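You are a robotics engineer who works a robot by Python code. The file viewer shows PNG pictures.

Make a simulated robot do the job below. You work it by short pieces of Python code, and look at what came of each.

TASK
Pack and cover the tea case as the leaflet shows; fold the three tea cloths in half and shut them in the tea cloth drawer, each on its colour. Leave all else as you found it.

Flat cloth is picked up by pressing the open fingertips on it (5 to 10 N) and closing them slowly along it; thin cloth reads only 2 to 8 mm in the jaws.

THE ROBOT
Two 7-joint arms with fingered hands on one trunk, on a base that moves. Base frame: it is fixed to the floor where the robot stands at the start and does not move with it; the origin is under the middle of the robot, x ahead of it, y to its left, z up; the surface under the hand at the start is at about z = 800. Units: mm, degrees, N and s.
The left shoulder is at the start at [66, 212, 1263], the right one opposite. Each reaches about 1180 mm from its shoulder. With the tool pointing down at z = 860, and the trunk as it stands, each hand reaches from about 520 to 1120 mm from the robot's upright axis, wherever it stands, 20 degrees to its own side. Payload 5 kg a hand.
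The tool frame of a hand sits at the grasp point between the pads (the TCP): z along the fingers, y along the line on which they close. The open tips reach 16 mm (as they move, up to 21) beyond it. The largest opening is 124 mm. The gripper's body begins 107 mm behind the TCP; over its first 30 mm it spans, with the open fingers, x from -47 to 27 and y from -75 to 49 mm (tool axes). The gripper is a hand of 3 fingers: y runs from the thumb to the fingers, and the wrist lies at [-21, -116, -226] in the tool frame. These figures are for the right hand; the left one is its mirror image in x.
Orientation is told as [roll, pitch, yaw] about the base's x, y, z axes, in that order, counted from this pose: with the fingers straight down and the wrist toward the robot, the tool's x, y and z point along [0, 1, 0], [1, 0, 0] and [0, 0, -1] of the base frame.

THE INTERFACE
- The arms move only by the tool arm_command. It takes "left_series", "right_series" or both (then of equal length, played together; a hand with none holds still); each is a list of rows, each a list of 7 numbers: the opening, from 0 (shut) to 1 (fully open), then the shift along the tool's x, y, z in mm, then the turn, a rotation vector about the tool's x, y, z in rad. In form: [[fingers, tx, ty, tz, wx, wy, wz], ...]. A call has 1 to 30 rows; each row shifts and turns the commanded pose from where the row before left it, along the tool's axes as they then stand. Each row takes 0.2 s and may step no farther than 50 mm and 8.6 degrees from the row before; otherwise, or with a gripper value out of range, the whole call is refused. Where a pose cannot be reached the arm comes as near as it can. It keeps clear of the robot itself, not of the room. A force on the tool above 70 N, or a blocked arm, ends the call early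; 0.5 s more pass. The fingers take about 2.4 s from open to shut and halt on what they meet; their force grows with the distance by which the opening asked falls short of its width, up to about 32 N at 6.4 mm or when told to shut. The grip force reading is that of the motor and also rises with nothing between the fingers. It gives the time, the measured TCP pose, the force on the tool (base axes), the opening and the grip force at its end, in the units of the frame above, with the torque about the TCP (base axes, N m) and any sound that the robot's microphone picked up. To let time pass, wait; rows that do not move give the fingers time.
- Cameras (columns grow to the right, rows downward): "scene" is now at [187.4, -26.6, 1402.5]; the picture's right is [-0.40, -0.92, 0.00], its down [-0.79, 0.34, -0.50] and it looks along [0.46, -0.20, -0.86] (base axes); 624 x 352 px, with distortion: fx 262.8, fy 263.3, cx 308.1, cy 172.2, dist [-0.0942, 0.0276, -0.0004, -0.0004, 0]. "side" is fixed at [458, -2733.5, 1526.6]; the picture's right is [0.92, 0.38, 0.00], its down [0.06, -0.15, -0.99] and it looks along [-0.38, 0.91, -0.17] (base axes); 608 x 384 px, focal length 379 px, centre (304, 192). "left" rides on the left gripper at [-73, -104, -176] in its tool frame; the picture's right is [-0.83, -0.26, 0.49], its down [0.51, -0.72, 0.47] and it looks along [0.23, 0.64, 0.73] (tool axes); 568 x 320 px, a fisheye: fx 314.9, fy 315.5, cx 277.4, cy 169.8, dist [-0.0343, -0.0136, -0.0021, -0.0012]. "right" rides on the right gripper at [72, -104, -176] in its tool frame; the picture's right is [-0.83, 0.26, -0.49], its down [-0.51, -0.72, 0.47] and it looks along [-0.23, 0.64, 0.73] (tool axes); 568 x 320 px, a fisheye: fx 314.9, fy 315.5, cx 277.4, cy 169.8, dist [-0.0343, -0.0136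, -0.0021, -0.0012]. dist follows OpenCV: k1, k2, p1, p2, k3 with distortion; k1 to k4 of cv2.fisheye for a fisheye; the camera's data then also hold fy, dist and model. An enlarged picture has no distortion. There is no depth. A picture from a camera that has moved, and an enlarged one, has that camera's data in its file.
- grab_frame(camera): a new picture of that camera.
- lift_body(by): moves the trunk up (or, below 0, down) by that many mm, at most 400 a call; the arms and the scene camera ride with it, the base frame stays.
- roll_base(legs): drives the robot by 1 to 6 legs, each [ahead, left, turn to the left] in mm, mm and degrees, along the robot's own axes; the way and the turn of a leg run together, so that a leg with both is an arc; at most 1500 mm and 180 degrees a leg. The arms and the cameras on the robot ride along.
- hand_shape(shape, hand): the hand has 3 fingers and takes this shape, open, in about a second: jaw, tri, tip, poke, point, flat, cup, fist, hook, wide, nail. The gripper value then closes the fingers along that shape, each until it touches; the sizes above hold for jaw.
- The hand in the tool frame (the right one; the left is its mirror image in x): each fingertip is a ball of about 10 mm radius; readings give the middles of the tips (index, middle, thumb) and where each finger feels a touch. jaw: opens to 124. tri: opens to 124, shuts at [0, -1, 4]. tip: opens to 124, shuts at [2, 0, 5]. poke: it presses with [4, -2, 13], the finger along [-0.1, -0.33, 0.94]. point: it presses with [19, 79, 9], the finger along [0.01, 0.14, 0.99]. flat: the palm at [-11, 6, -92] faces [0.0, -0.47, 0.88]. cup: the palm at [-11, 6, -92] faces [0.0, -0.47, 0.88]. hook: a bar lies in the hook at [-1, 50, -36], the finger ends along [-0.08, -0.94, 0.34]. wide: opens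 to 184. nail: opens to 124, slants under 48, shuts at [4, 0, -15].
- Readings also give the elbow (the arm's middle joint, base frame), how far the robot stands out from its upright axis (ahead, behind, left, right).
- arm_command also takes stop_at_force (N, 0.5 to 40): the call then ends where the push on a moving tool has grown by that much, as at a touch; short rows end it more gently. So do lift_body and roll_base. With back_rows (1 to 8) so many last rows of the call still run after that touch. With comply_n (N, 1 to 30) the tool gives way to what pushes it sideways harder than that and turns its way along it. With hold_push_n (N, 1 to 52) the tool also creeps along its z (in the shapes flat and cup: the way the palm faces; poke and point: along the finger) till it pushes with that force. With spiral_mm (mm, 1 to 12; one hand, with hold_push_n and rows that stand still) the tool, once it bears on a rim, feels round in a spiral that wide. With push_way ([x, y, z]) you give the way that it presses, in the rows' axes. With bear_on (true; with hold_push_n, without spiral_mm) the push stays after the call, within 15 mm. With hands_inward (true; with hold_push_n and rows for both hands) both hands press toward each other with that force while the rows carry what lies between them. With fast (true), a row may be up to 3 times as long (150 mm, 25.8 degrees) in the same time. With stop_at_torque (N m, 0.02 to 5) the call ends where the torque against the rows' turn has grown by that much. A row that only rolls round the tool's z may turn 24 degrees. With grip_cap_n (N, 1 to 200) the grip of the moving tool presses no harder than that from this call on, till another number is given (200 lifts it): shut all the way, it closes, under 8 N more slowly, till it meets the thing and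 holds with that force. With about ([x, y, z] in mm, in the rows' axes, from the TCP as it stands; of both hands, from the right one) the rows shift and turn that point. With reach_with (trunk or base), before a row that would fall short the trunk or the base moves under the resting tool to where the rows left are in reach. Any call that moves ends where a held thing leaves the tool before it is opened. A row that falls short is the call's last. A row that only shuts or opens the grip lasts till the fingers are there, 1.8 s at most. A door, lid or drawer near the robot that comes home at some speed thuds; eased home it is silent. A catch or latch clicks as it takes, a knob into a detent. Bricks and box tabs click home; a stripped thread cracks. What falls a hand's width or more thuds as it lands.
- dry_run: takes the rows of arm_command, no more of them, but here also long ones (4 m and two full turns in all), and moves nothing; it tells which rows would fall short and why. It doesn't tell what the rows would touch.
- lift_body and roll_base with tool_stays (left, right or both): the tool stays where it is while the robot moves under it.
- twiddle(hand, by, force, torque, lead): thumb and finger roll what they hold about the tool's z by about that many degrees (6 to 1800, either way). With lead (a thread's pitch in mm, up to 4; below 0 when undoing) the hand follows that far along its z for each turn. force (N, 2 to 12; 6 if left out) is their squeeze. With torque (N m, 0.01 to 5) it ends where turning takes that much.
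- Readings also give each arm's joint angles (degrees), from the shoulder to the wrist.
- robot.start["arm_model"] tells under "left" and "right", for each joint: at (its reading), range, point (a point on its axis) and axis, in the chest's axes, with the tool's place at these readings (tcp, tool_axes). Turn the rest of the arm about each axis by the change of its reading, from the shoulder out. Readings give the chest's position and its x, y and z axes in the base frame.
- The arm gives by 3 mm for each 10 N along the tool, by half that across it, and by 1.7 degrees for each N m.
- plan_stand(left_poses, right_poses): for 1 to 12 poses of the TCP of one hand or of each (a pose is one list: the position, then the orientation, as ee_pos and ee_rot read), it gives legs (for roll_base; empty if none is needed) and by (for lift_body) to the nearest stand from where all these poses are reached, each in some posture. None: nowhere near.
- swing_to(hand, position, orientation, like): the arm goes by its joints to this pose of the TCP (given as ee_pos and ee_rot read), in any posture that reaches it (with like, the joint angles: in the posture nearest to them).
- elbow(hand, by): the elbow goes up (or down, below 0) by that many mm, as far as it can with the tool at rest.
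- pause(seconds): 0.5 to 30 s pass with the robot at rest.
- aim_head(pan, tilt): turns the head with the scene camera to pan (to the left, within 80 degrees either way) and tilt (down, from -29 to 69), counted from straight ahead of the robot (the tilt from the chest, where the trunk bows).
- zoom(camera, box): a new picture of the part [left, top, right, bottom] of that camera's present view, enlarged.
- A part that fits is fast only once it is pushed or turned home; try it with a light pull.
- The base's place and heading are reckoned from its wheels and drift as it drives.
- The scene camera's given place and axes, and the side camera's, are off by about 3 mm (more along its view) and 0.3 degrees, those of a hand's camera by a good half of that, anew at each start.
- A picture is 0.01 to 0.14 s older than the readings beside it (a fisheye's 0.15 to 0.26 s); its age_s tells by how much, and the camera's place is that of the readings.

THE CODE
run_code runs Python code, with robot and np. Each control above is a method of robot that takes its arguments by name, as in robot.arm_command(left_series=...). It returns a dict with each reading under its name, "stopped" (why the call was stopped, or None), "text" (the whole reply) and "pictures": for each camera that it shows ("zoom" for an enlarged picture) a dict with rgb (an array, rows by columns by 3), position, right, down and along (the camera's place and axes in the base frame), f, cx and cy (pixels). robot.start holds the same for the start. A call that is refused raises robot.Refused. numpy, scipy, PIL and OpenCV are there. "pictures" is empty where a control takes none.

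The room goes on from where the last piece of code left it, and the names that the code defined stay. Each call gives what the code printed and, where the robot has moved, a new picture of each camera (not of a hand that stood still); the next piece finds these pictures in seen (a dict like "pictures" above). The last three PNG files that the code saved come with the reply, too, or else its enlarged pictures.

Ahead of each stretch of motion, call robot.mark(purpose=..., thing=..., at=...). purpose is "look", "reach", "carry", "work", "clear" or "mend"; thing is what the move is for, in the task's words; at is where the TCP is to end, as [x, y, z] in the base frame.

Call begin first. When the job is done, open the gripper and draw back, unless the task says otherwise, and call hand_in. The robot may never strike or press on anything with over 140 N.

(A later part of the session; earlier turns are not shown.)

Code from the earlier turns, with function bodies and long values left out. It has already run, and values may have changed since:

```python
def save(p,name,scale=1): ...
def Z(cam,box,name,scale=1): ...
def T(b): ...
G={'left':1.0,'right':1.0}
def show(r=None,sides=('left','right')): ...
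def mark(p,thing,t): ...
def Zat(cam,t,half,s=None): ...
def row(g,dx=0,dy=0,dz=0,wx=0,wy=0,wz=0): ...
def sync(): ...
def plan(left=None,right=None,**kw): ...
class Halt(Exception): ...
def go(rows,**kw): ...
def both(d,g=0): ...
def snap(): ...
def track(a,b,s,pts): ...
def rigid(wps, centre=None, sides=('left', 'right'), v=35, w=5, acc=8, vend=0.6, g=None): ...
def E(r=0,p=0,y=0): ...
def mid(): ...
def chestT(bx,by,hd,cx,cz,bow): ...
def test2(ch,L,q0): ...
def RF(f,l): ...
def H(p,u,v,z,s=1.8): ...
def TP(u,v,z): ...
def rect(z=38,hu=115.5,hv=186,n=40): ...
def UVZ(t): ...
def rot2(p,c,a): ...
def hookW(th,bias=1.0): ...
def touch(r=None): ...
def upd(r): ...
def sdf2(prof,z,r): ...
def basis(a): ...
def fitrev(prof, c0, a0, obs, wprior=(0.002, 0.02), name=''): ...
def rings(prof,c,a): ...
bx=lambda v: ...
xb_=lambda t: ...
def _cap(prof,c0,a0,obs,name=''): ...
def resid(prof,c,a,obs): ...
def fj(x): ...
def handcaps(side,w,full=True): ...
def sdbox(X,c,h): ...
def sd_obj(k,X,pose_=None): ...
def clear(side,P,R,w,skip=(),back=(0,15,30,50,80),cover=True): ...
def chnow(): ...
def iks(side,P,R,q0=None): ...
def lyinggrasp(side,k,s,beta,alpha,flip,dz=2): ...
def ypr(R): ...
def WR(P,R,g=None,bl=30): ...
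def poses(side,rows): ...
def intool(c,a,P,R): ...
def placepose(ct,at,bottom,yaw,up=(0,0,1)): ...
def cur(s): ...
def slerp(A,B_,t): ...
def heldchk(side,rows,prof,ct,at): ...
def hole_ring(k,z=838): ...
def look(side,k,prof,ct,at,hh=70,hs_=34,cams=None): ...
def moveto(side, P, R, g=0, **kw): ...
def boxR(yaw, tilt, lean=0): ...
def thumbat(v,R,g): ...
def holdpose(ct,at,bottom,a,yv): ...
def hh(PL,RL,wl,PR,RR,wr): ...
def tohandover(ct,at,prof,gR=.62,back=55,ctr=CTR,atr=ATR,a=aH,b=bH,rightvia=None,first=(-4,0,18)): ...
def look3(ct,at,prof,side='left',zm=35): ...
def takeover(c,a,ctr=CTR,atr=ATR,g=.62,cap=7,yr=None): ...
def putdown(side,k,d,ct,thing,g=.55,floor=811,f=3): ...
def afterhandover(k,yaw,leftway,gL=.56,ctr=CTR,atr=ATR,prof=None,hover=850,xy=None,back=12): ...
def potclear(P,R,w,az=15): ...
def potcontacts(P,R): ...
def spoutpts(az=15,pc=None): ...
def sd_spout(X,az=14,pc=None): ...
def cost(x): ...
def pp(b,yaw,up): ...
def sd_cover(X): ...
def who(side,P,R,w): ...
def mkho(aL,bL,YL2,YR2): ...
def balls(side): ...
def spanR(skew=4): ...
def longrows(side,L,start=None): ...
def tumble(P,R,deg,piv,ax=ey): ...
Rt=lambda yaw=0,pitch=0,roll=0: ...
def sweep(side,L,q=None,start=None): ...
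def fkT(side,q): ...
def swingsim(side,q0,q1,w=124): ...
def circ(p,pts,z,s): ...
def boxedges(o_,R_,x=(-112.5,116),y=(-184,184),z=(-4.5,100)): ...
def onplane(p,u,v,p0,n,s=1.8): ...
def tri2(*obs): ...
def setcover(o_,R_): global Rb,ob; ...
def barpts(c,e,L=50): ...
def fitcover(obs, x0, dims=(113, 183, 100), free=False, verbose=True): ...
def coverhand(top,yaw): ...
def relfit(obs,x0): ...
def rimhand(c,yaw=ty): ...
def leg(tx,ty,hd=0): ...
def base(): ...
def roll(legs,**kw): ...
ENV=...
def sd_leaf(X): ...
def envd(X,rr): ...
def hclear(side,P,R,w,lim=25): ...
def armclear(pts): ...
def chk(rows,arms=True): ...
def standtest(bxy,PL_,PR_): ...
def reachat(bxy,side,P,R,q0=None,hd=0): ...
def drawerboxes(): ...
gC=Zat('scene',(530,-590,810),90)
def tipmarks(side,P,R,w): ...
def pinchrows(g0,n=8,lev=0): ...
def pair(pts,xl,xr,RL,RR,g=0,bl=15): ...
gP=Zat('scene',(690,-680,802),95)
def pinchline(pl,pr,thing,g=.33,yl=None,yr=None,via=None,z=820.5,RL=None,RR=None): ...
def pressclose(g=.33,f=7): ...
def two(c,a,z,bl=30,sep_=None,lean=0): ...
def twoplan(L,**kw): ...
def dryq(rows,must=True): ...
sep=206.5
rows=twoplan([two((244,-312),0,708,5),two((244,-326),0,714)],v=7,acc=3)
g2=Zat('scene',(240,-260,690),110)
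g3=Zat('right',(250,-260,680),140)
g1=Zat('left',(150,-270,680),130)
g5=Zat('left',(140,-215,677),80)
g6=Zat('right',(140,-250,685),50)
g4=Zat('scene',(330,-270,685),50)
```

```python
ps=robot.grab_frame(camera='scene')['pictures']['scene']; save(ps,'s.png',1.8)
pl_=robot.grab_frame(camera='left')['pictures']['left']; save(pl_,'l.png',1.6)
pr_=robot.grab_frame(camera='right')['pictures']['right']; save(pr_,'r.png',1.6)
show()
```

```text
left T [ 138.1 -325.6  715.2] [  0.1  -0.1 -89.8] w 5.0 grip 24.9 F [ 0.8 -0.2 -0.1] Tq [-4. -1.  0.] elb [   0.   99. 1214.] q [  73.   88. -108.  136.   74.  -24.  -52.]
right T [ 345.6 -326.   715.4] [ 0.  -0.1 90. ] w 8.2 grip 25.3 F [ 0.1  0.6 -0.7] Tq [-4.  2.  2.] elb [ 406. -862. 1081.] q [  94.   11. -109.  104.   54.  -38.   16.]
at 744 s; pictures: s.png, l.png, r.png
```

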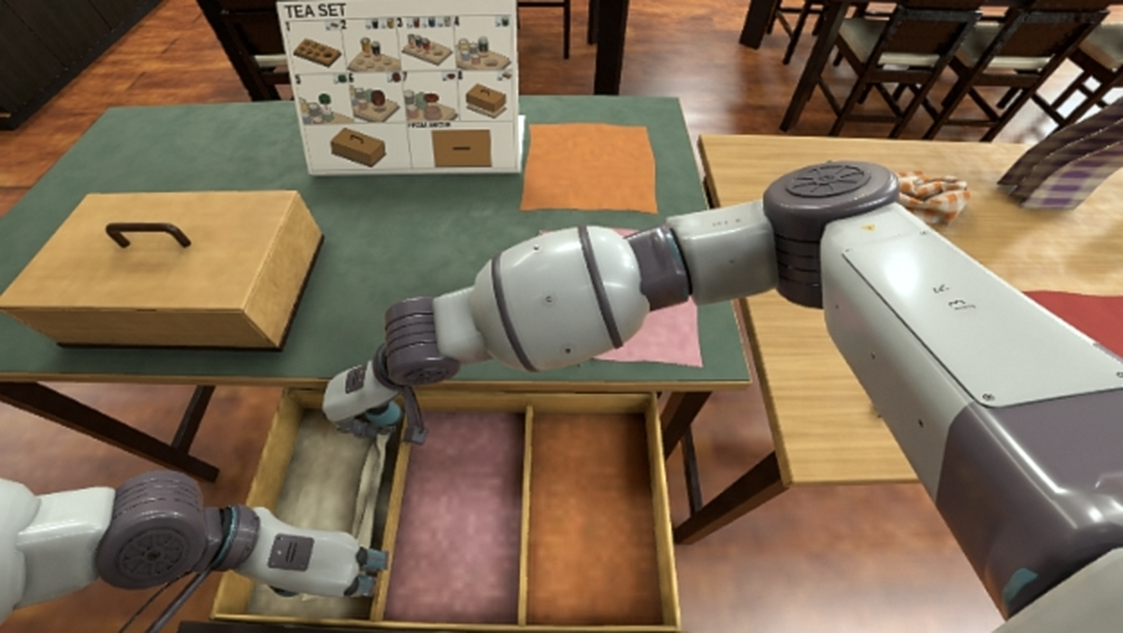

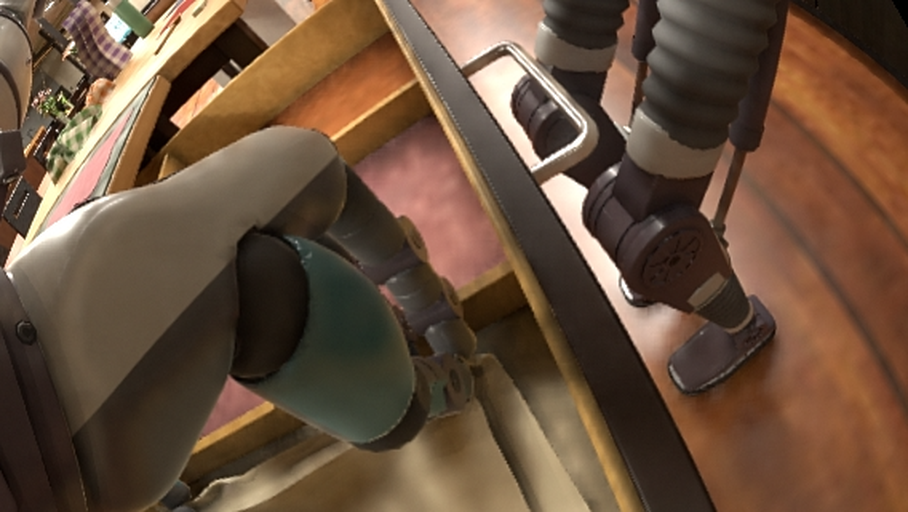

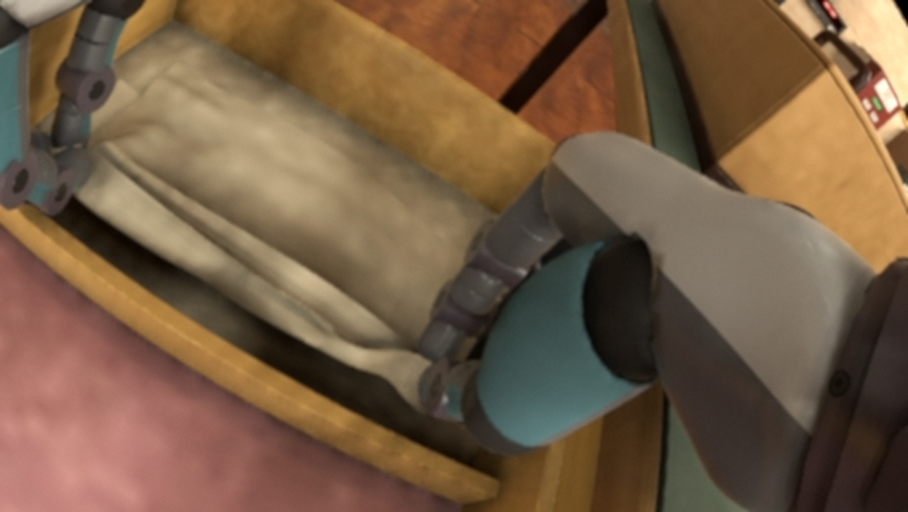

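```python
z1=Z('scene',[120,205,250,350],'z1.png')
z2=Z('right',[30,0,330,260],'z2.png')
z3=Z('left',[200,190,400,320],'z3.png')
print(z1['rgb'].shape,z2['rgb'].shape,z3['rgb'].shape)
```

```text
(350, 624, 3) (568, 568, 3) (568, 568, 3)
at 744 s; pictures: z1.png, z2.png, z3.png
```

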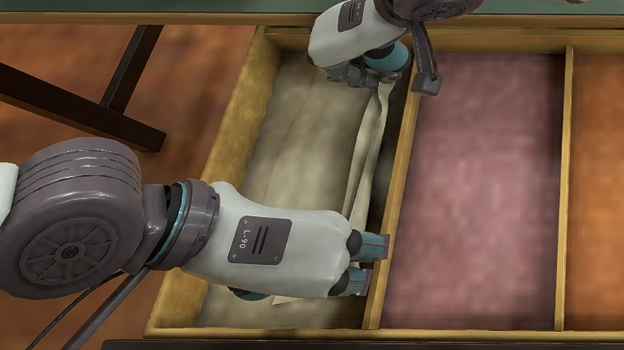

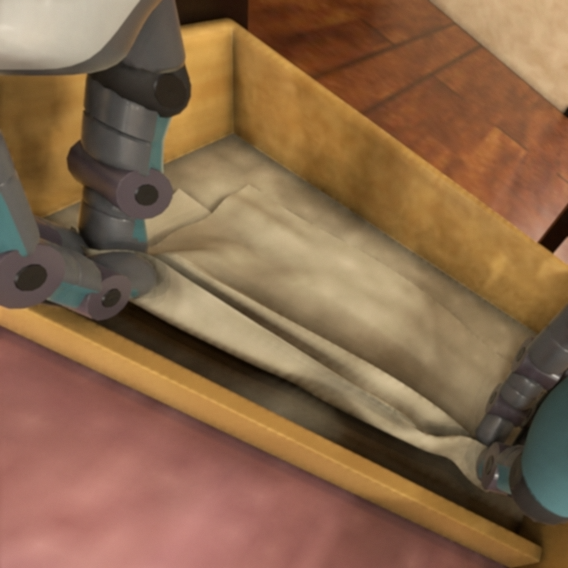

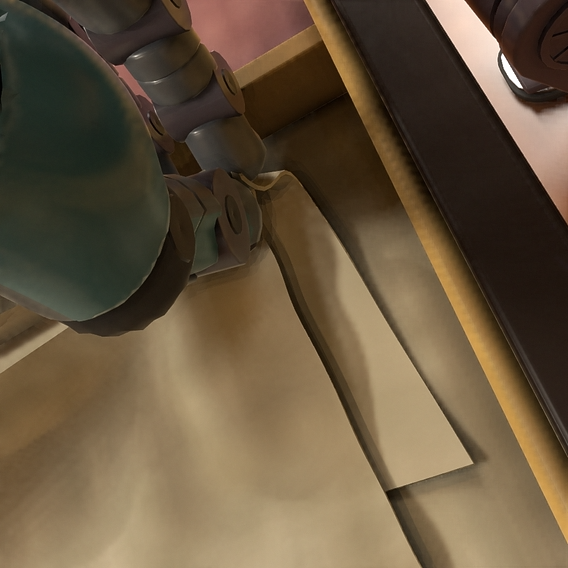

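```python
L=[(k,v) for k,v in globals().items() if isinstance(v,dict) and 'rgb' in v]
for k,v in L[-30:]:
    print(k,v['rgb'].shape,T(np.array(v['position'])).round(),T(np.array(v['along'])*100).round(),round(v['f']))
import os,glob
print(sorted([(round(os.path.getmtime(f)),f) for f in glob.glob('*.png')])[-25:])
print(sep)
print(ENV)
```

```text
pL0 (568, 568, 3) [ 128. -304.  275.] [ 10. -68. -73.] 578
pR0 (568, 568, 3) [ -32. -849.  296.] [ 36.  58. -73.] 579
S4 (352, 624, 3) [ 231.  111. 1413.] [ 64.  -8. -77.] 263
pl_ (320, 568, 3) [  64. -221.  891.] [ 23. -64. -73.] 315
pr_ (320, 568, 3) [ 274. -429.  891.] [ 23.  64. -73.] 315
bR (568, 568, 3) [ 698. -118. 1229.] [ 26.  63. -73.] 486
ps (352, 624, 3) [ 100. -590. 1405.] [ 56.   0. -83.] 263
z1 (350, 624, 3) [ 100. -590. 1405.] [ 56.   0. -83.] 582
z2 (568, 568, 3) [ 274. -429.  891.] [ 23.  64. -73.] 382
zr (568, 568, 3) [ 802.   53. 1278.] [ 22. -23. -95.] 350
hl (320, 568, 3) [ 815.  308. 1277.] [ 22.  23. -95.] 315
hr (320, 568, 3) [ 802.   53. 1278.] [ 22. -23. -95.] 315
zd (384, 608, 3) [ -733. -2673.  1527.] [  4.  99. -17.] 2855
b1 (568, 568, 3) [ 815.  308. 1277.] [ 22.  23. -95.] 614
b2 (568, 568, 3) [ 802.   53. 1278.] [ 22. -23. -95.] 970
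g1 (568, 568, 3) [  64. -221.  891.] [ 23. -64. -73.] 573
g2 (350, 624, 3) [ 100. -590. 1405.] [ 56.   0. -83.] 667
g3 (568, 568, 3) [ 274. -429.  891.] [ 23.  64. -73.] 428
g4 (350, 624, 3) [ 100. -590. 1405.] [ 56.   0. -83.] 1522
gP (350, 624, 3) [  99. -590. 1406.] [ 56.   0. -83.] 834
gS (350, 624, 3) [ 192.  118. 1412.] [ 64.  -7. -77.] 1479
gT (350, 624, 3) [ 191.  118. 1415.] [ 64.  -7. -77.] 754
gR (568, 568, 3) [ 480. -409. 1151.] [ 61.  30. -73.] 429
gA (350, 624, 3) [  24. -658. 1415.] [ 64.   9. -77.] 721
gB (350, 624, 3) [  24. -658. 1415.] [ 64.   9. -77.] 805
gD (350, 624, 3) [ -31. -657. 1416.] [ 64.   9. -77.] 504
gC (350, 624, 3) [  99. -590. 1406.] [ 56.   0. -83.] 891
g5 (568, 568, 3) [  64. -221.  891.] [ 23. -64. -73.] 932
g6 (568, 568, 3) [ 274. -429.  891.] [ 23.  64. -73.] 855
z3 (568, 568, 3) [  64. -221.  891.] [ 23. -64. -73.] 775
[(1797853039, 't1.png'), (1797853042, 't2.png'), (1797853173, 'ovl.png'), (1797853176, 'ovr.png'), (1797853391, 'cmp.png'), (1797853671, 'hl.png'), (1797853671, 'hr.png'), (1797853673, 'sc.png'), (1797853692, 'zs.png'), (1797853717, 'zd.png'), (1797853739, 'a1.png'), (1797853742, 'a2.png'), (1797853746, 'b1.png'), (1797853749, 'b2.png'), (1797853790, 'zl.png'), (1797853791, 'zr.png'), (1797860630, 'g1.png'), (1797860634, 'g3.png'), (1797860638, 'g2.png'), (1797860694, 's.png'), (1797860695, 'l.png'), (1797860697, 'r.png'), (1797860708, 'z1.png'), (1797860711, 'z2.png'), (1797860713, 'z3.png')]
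206.5
{'table': ((747, -180, 785), (357, 691, 15)), 'case': ((548, 2, 856), (114, 184, 56)), 'handle': ((548, 2, 934), (8, 57, 23)), 'ntable': ((700, -1500, 780), (470, 605, 22))}
at 744 s; pictures: none, as the robot has not moved
```

```python
save(gP,'a1.png',1.5); save(gC,'a2.png',1.5); save(g6,'b1.png',1.3)
```

```text
at 744 s; pictures: a1.png, a2.png, b1.png
```

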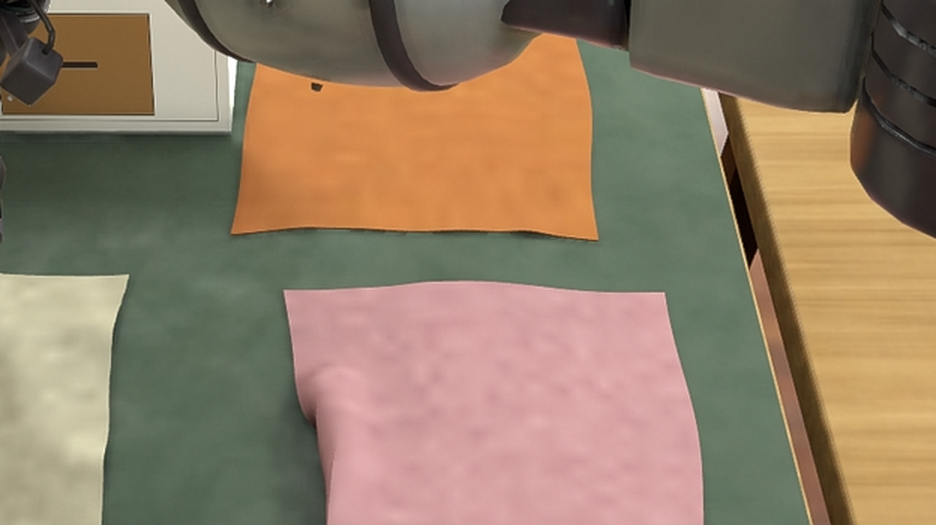

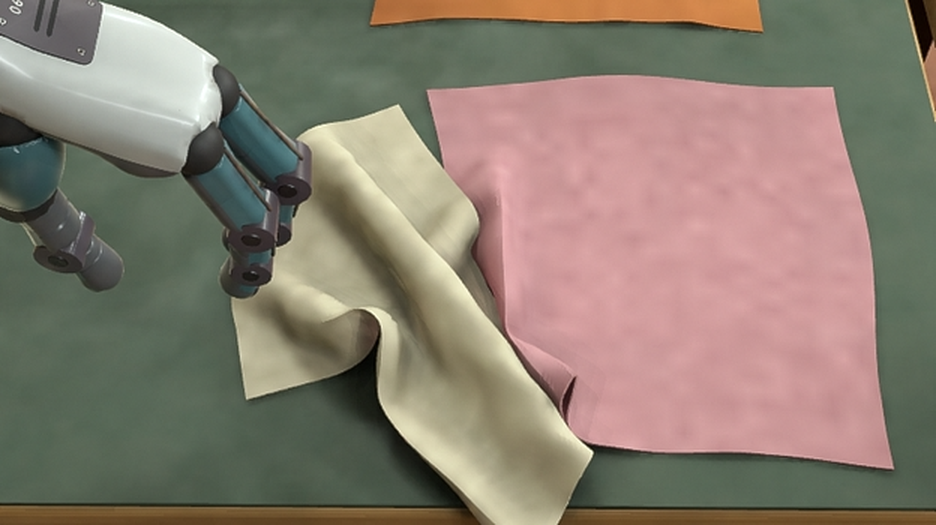

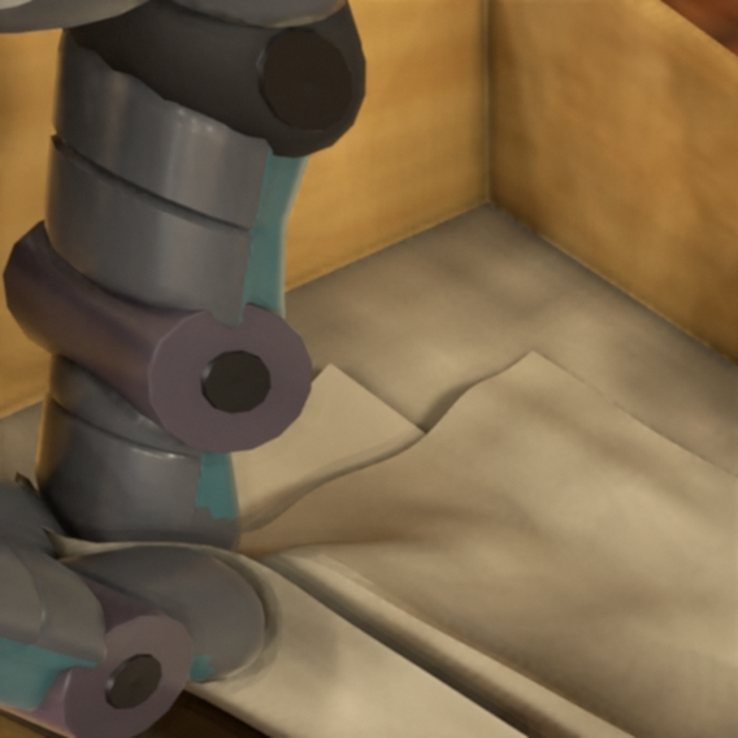

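```python
sync()
RLn=lambda l: E(l,0,0)@Rt(-90)
RRn=lambda l: E(l,0,0)@Rt(90)
rows=plan(left=[WR((137,-322,760),RLn(-18),0,15),WR((137,-335,826),RLn(-32),0)],right=[WR((343,-322,760),RRn(0),0,15),WR((343,-335,826),RRn(0),0)],v=20,acc=6)
chk(rows); dryq(rows,must=False)
for y in (-210,-215,-220,-225):
    for z in (700,712):
        for l in (0,10,20):
            print(y,z,l,'R',hclear('right',np.array([343,y,z]),RRn(l),20),'L',hclear('left',np.array([137,y,z]),RLn(0),20))
```

```text
left 10 rows; nearest {'dfront': (22.6, 1), 'div1': (12.3, 1)} q [  82.   98. -113.  131.  157.  -40. -131.] elb [ -68.  100. 1269.]
right 10 rows; nearest {'table': (15.0, 1), 'dback': (21.0, 1), 'div1': (13.4, 1)} q [ 102.   13. -105.  113.   60.  -43.   19.] elb [ 428. -879. 1146.]
arm to arm 113 row 1
{'left': 10, 'right': 10} ['every row is in reach']
-210 700 0 R {'table': 10.0, 'dL': -13.9, 'dback': 23.1, 'dfloor': 13.0} L {'dfront': 20.3, 'dL': -3.0, 'dfloor': 13.0}
-210 700 10 R {'table': 10.4, 'dL': -14.4, 'dback': 22.9, 'dfloor': 11.5} L {'dfront': 20.3, 'dL': -3.0, 'dfloor': 13.0}
-210 700 20 R {'table': 10.6, 'dL': -10.1, 'dback': 23.1, 'dfloor': 8.2} L {'dfront': 20.3, 'dL': -3.0, 'dfloor': 13.0}
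-210 712 0 R {'table': 12.5, 'dL': -13.8, 'dback': 23.1} L {'dfront': 21.1, 'dL': -3.0}
-210 712 10 R {'table': 14.6, 'dL': -14.1, 'dback': 23.4, 'dfloor': 23.5} L {'dfront': 21.1, 'dL': -3.0}
-210 712 20 R {'table': 15.2, 'dL': -8.7, 'dback': 23.7, 'dfloor': 20.2} L {'dfront': 21.1, 'dL': -3.0}
-215 700 0 R {'table': 10.0, 'dL': -13.6, 'dback': 22.7, 'dfloor': 13.0} L {'dfront': 20.3, 'dL': 2.0, 'dfloor': 13.0}
-215 700 10 R {'table': 10.4, 'dL': -12.1, 'dback': 22.9, 'dfloor': 11.5} L {'dfront': 20.3, 'dL': 2.0, 'dfloor': 13.0}
-215 700 20 R {'table': 10.6, 'dL': -5.1, 'dback': 23.1, 'dfloor': 8.2} L {'dfront': 20.3, 'dL': 2.0, 'dfloor': 13.0}
-215 712 0 R {'table': 12.5, 'dL': -13.6, 'dback': 23.0} L {'dfront': 21.1, 'dL': 2.0}
-215 712 10 R {'table': 14.6, 'dL': -9.1, 'dback': 23.4, 'dfloor': 23.5} L {'dfront': 21.1, 'dL': 2.0}
-215 712 20 R {'table': 15.2, 'dL': -3.7, 'dback': 23.7, 'dfloor': 20.2} L {'dfront': 21.1, 'dL': 2.0}
-220 700 0 R {'table': 10.0, 'dL': -14.8, 'dback': 22.5, 'dfloor': 13.0} L {'dfront': 20.3, 'dL': 7.0, 'dfloor': 13.0}
-220 700 10 R {'table': 10.4, 'dL': -10.1, 'dback': 22.9, 'dfloor': 11.5} L {'dfront': 20.3, 'dL': 7.0, 'dfloor': 13.0}
-220 700 20 R {'table': 10.6, 'dL': -0.1, 'dback': 23.1, 'dfloor': 8.2} L {'dfront': 20.3, 'dL': 7.0, 'dfloor': 13.0}
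-220 712 0 R {'table': 12.5, 'dL': -12.9, 'dback': 23.0} L {'dfront': 21.1, 'dL': 7.0}
-220 712 10 R {'table': 14.6, 'dL': -6.2, 'dback': 23.4, 'dfloor': 23.5} L {'dfront': 21.1, 'dL': 7.0}
-220 712 20 R {'table': 15.2, 'dL': 1.3, 'dback': 23.7, 'dfloor': 20.2} L {'dfront': 21.1, 'dL': 7.0}
-225 700 0 R {'table': 10.0, 'dL': -12.4, 'dback': 22.5, 'dfloor': 13.0} L {'dfront': 20.3, 'dL': 11.5, 'dfloor': 13.0}
-225 700 10 R {'table': 10.4, 'dL': -5.1, 'dback': 22.9, 'dfloor': 11.5} L {'dfront': 20.3, 'dL': 11.5, 'dfloor': 13.0}
-225 700 20 R {'table': 10.6, 'dL': 4.9, 'dback': 23.1, 'dfloor': 8.2} L {'dfront': 20.3, 'dL': 11.5, 'dfloor': 13.0}
-225 712 0 R {'table': 12.5, 'dL': -8.1, 'dback': 23.0} L {'dfront': 21.1, 'dL': 12.0}
-225 712 10 R {'table': 14.6, 'dL': -1.7, 'dback': 23.4, 'dfloor': 23.5} L {'dfront': 21.1, 'dL': 12.0}
-225 712 20 R {'table': 15.2, 'dL': 6.3, 'dback': 23.7, 'dfloor': 20.2} L {'dfront': 21.1, 'dL': 12.0}
at 744 s; pictures: scene, side
```

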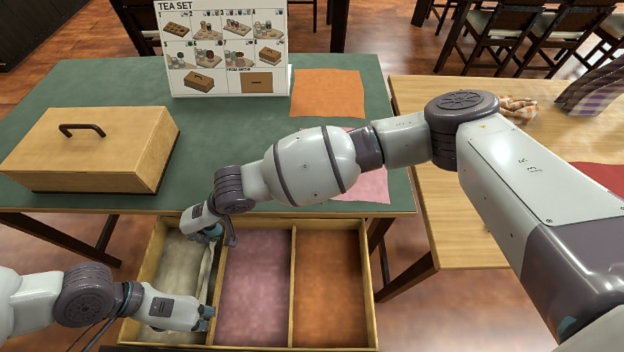

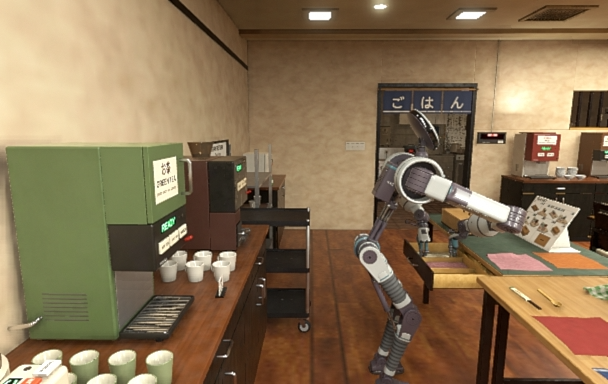

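```python
mark('mend','cream tea cloth',(137,-335,826))
r=go(rows); show(r)
c1=Zat('scene',(240,-330,740),75); save(c1,'z1.png',1.5)
c2=robot.grab_frame(camera='left')['pictures']['left']; save(c2,'l.png',1.6)
c3=robot.grab_frame(camera='right')['pictures']['right']; save(c3,'r.png',1.6)
```

```text
t: 746.6
   left joints allow a turn about the tool's z of: [110.0, -70.0]
   right joints allow a turn about the tool's z of: [150.0, -190.0]
left T [ 139.  -335.4  825.5] [ -0.2 -31.7 -89.7] w 5.0 grip 25.1 F [-0.1 -0.2  0.2] Tq [-1.  0. -1.] elb [ -66.  101. 1270.] q [  82.   98. -113.  131.  157.  -40. -130.]
right T [ 344.6 -332.4  825.5] [ 0.4  0.4 90.1] w 8.2 grip 24.5 F [ 0.3 -0.5  0.1] Tq [0. 0. 3.] elb [ 428. -876. 1148.] q [ 102.   13. -105.  112.   61.  -43.   18.]
at 748 s; pictures: scene, right, left, side, z1.png, l.png, r.png
```

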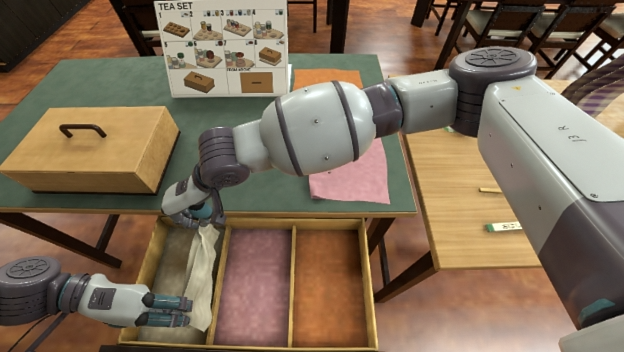

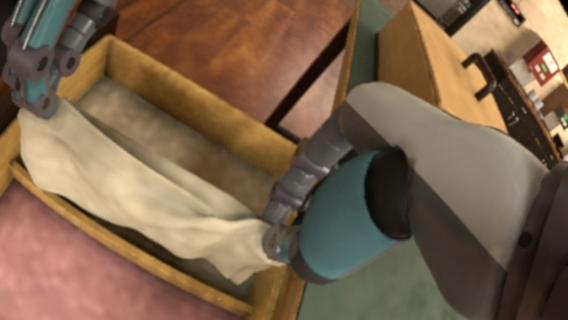

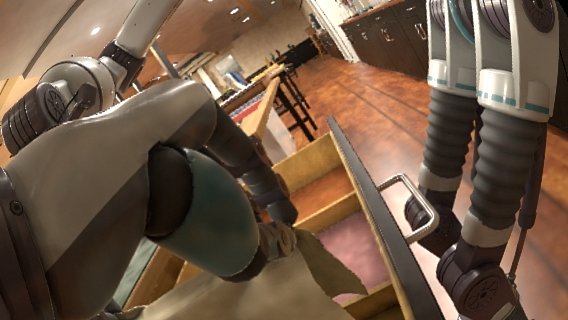

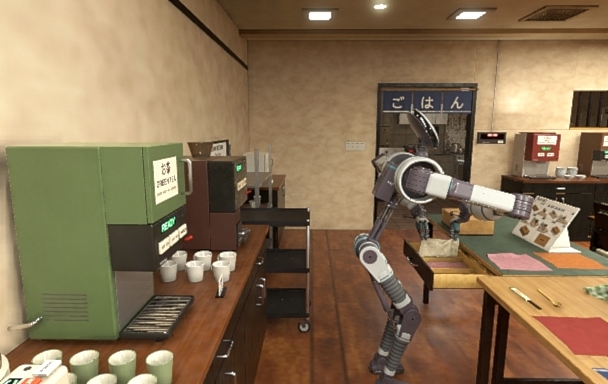

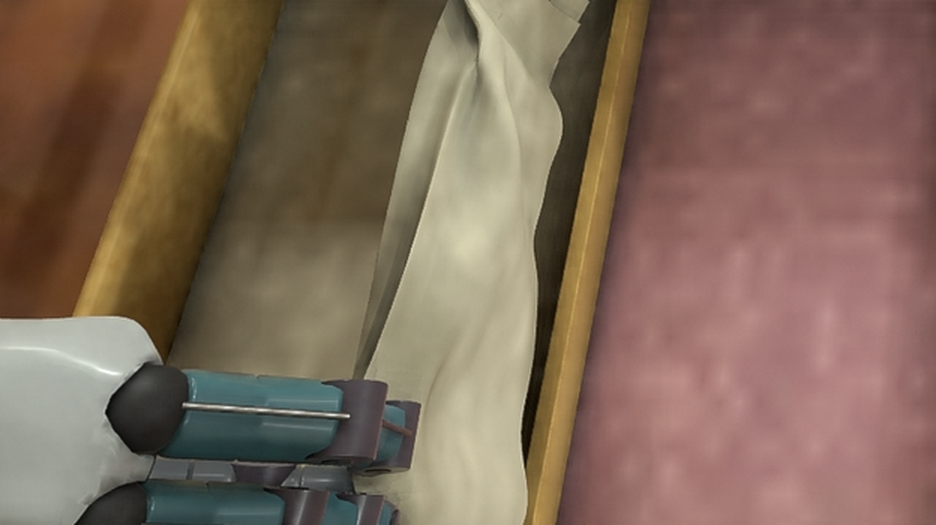

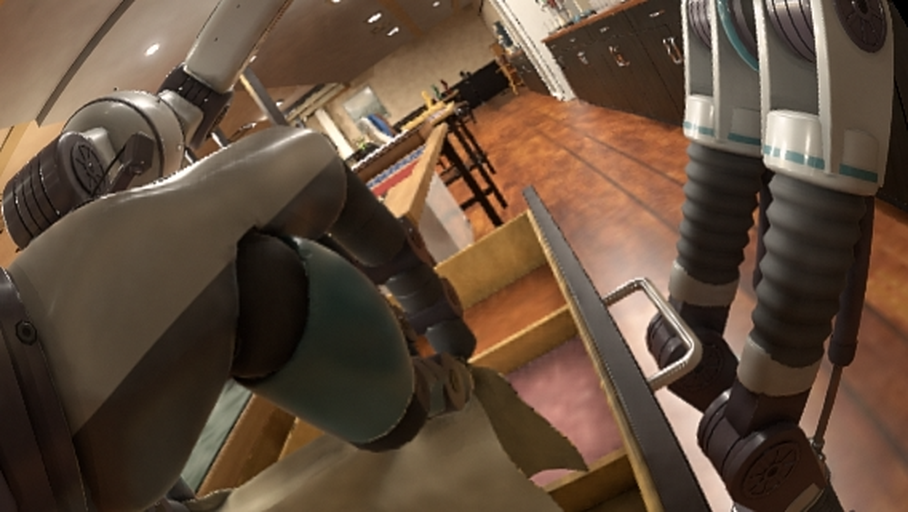

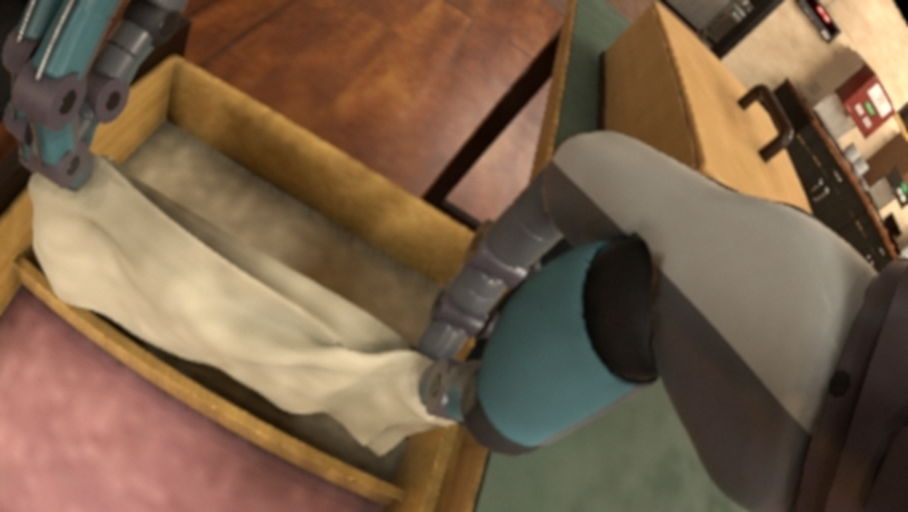

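```python
c4=Zat('side',(240,-335,770),32); save(c4,'z1.png',1.6)
c5=Z('right',[0,70,310,300],'z2.png',1.3)
c6=Zat('scene',(240,-330,740),110); save(c6,'z3.png',1.6)
```

```text
at 748 s; pictures: z1.png, z2.png, z3.png
```

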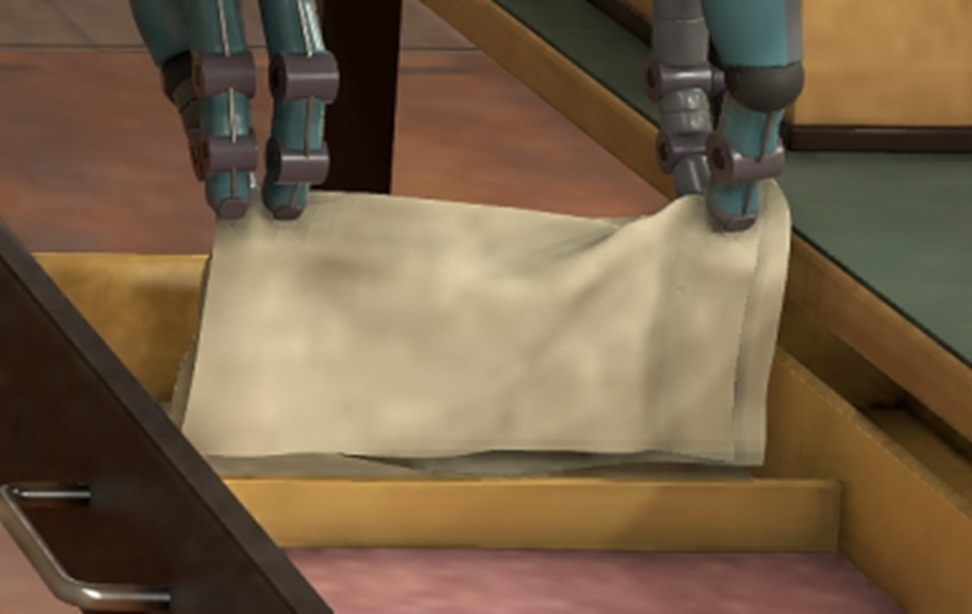

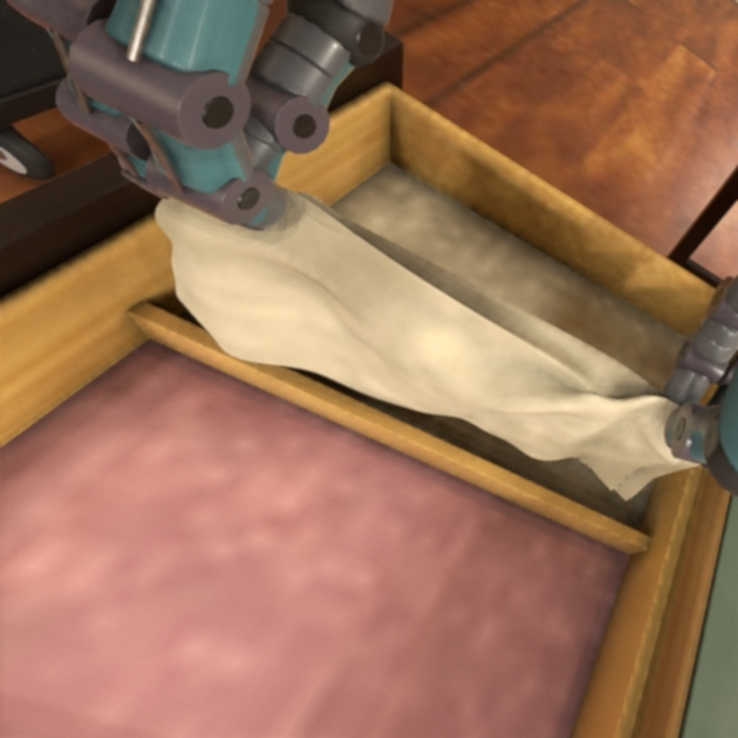

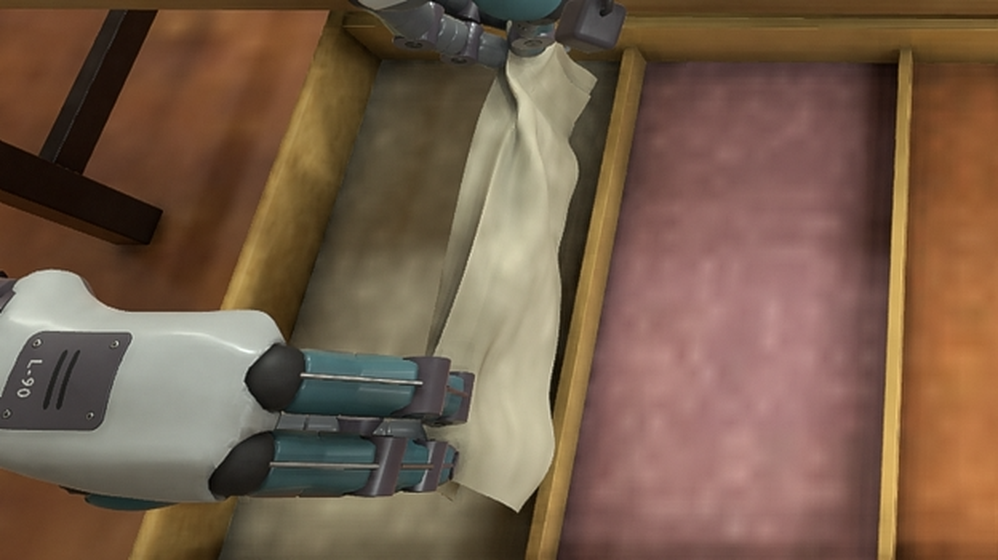

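```python
rows=plan(left=[WR((138,-333,803),RLn(-26),0,12),WR((138,-270,742),RLn(-8),0,20),WR((138,-229,712),RLn(0),0)],right=[WR((343,-333,803),RRn(2),0,12),WR((343,-270,742),RRn(12),0,20),WR((343,-229,712),RRn(20),0)],v=12,acc=5)
chk(rows); dryq(rows)
mark('carry','cream tea cloth',(138,-229,712))
r=go(rows); show(r)
c1=Zat('scene',(240,-280,700),95); save(c1,'z1.png',1.6)
c2=robot.grab_frame(camera='left')['pictures']['left']; save(c2,'l.png',1.6)
c3=robot.grab_frame(camera='right')['pictures']['right']; save(c3,'r.png',1.6)
```

```text
left 16 rows; nearest {'dfront': (22.1, 16)} q [  73.   96. -106.  129.  105.  -27.  -87.] elb [ -48.  102. 1265.]
right 16 rows; nearest {'table': (15.2, 16), 'dback': (23.4, 16), 'dL': (17.5, 16), 'arm-table': (36.0, 16), 'dfloor': (23.6, 16)} q [  84.    9. -104.   96.   44.  -20.   14.] elb [ 371. -841. 1006.]
arm to arm 127 row 11
{'left': 16, 'right': 16} ['every row is in reach']
   t: 751.9
   left joints allow a turn about the tool's z of: [180.0, -20.0]
   right joints allow a turn about the tool's z of: [160.0, -70.0]
left T [ 139.  -229.5  711.9] [ -0.3   0.2 -90. ] w 5.0 grip 25.2 F [-1.2  0.1  0.3] Tq [ 0.  1. -4.] elb [ -46.  102. 1262.] q [  71.   96. -104.  129.  105.  -27.  -87.]
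right T [ 342.1 -228.6  710.7] [  0.1 -19.6  90.3] w 8.2 grip 25.1 F [-0.3  0.   0.8] Tq [ 2. -1. -1.] elb [ 371. -838. 1004.] q [  84.    9. -104.   96.   45.  -20.   13.]
at 754 s; pictures: scene, right, left, side, z1.png, l.png, r.png
```

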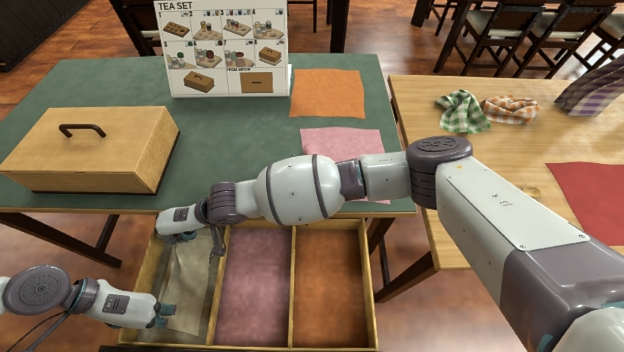

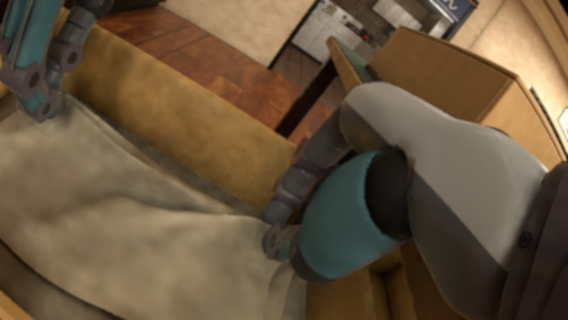

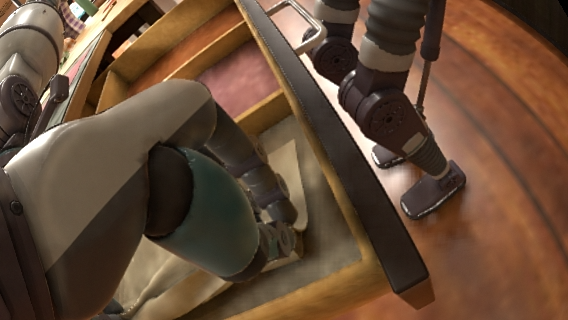

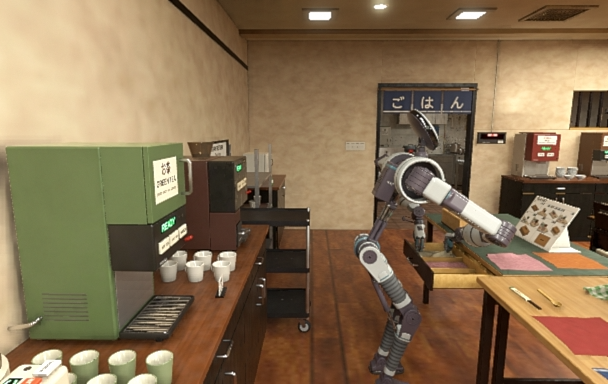

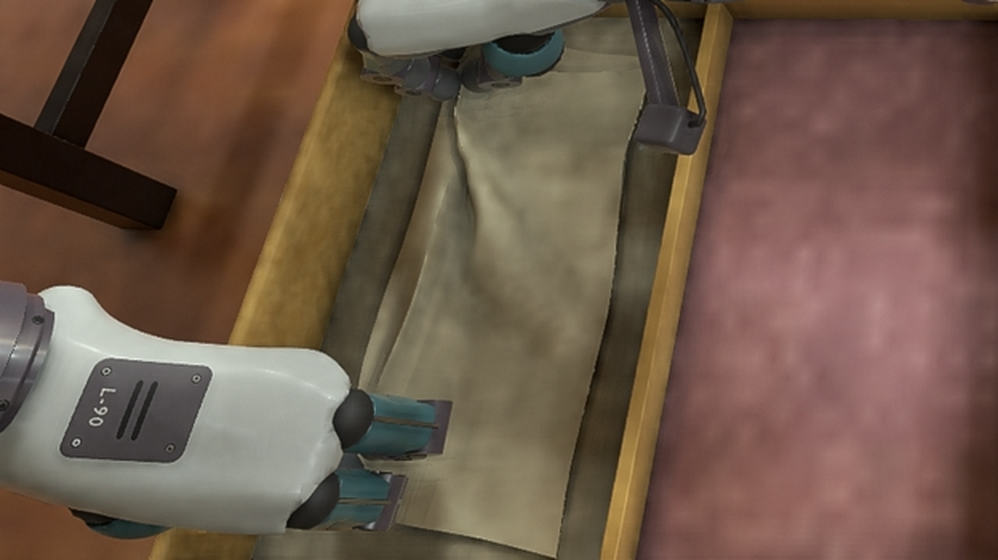

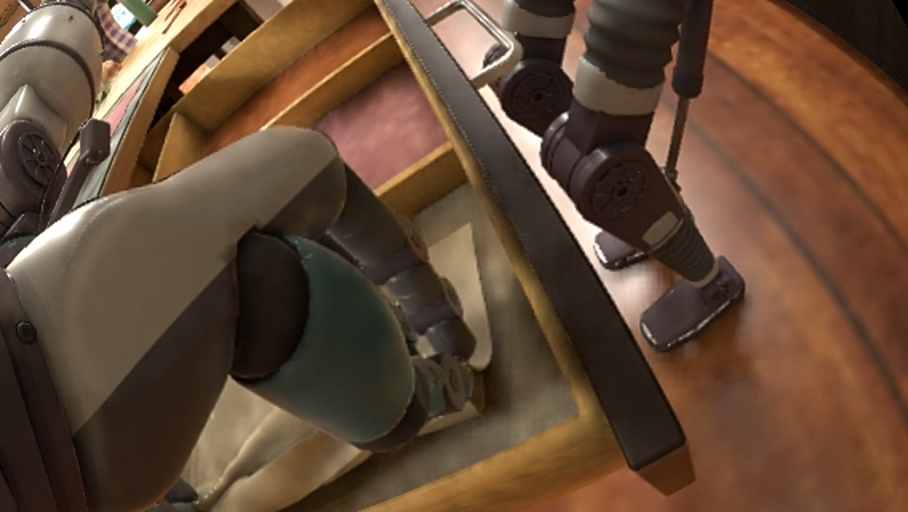

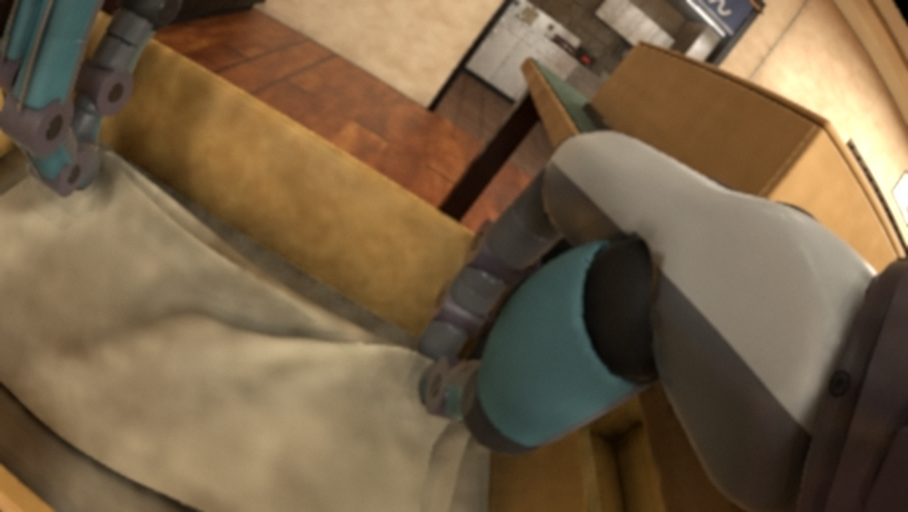

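```python
d1=Z('right',[0,190,150,320],'z1.png',1.3)
d2=Zat('scene',(140,-300,690),40); save(d2,'z2.png',1.6)
d3=Zat('scene',(345,-300,690),36); save(d3,'z3.png',1.6)
for u,v in [(556,556),(575,450),(608,320),(628,150),(645,60)]:
    print(H(c1,u,v,683,1.6).round())
```

```text
[ 111. -324.  683.]
[ 156. -323.  683.]
[ 217. -326.  683.]
[ 308. -317.  683.]
[ 362. -316.  683.]
at 760 s; pictures: z1.png, z2.png, z3.png
```

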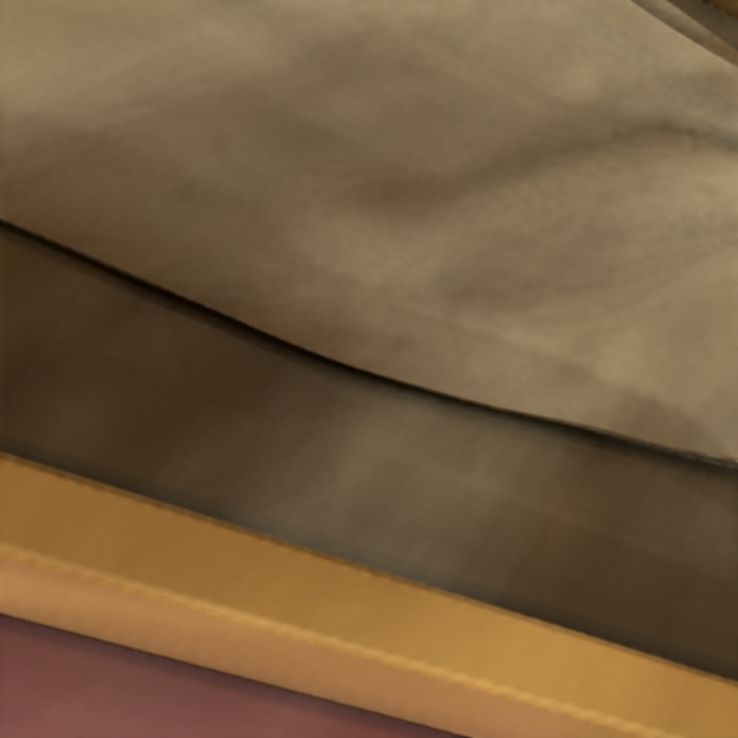

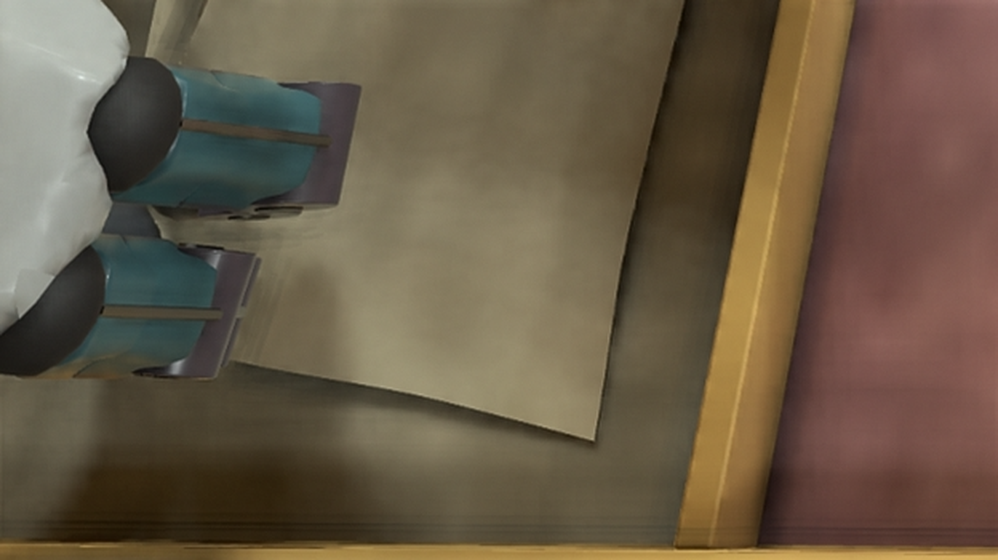

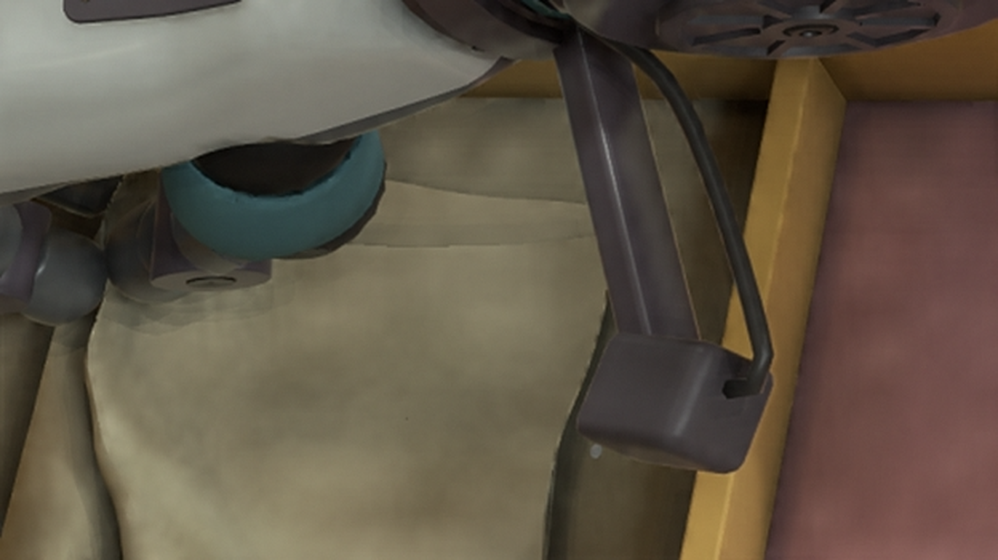

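```python
sync()
r1=plan(left=[WR((138,-231,704),RLn(0),0)],right=[WR((342,-232,705),RRn(20),0)],v=6,acc=4)
rows={'left':r1['left']+[row(.1),row(.17),row(.17)],'right':r1['right']+[row(.1),row(.17),row(.17)]}
chk(rows); dryq(rows)
mark('clear','cream tea cloth',(138,-225,790))
r=go(rows); show(r)
rows=plan(left=[WR((138,-231,740),RLn(0),.17,10),WR((150,-226,815),RLn(-5),.25)],right=[WR((341,-234,740),RRn(18),.17,10),WR((341,-262,835),RRn(4),.25)],v=20,acc=6)
chk(rows); dryq(rows)
r=go(rows); show(r)
c1=Zat('scene',(240,-280,690),100); save(c1,'z1.png',1.6)
c2=robot.grab_frame(camera='left')['pictures']['left']; save(c2,'l.png',1.6)
c3=robot.grab_frame(camera='right')['pictures']['right']; save(c3,'r.png',1.6)
```

```text
left 6 rows; nearest {'dfront': (21.8, 3), 'dfloor': (17.0, 3), 'dL': (17.5, 5)} q [  70.   95. -104.  128.  105.  -26.  -88.] elb [ -43.  100. 1260.]
right 6 rows; nearest {'table': (12.9, 3), 'dL': (11.7, 5), 'dback': (24.2, 3), 'dfloor': (13.0, 5), 'arm-table': (30.0, 3)} q [  83.    9. -104.   95.   44.  -20.   13.] elb [ 368. -844.  999.]
arm to arm 126 row 1
{'left': 6, 'right': 6} ['every row is in reach']
   t: 764.6
   left joints allow a turn about the tool's z of: [180.0, -20.0]
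   right joints allow a turn about the tool's z of: [160.0, -70.0]
left T [ 138.9 -231.9  704.5] [  0.2  -0.3 -89.9] w 20.2 grip 0.0 F [-0.5  0.2  0.4] Tq [-1. -3. -1.] elb [ -44.  100. 1260.] q [  70.   95. -104.  128.  106.  -26.  -89.]
right T [ 341.5 -231.5  705.5] [  0.  -20.1  89.7] w 20.4 grip 0.1 F [-0.7 -1.  -0.9] Tq [-1.  3. -3.] elb [ 368. -845.  997.] q [  83.    9. -104.   96.   44.  -20.   13.]
left 11 rows; nearest {'dfront': (21.9, 1), 'dL': (17.5, 1), 'dfloor': (21.4, 1)} q [ 77. 106. -99. 135. 120. -38. -96.] elb [-112.   90. 1318.]
right 11 rows; nearest {'table': (15.3, 1), 'dL': (12.9, 1), 'dback': (24.6, 1), 'dfloor': (18.3, 1), 'arm-table': (36.0, 1)} q [  99.    7. -101.  107.   58.  -43.   19.] elb [ 426. -826. 1121.]
arm to arm 123 row 11
{'left': 11, 'right': 11} ['every row is in reach']
   t: 767.2
   left joints allow a turn about the tool's z of: [120.0, -50.0]
   right joints allow a turn about the tool's z of: [100.0, -190.0]
left T [ 149.8 -225.1  814.6] [  0.   -4.7 -89.9] w 29.7 grip 0.1 F [-0.9 -0.3  0. ] Tq [ 1.  0. -2.] elb [-115.   92. 1316.] q [  78.  106. -100.  135.  119.  -39.  -95.]
right T [ 341.8 -261.8  836.1] [-0.  -4.2 89.8] w 30.2 grip 0.0 F [0.8 0.3 0.4] Tq [-0. -1. -5.] elb [ 425. -828. 1125.] q [ 100.    7. -102.  107.   58.  -42.   20.]
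at 767 s; pictures: scene, right, left, side, z1.png, l.png, r.png
```

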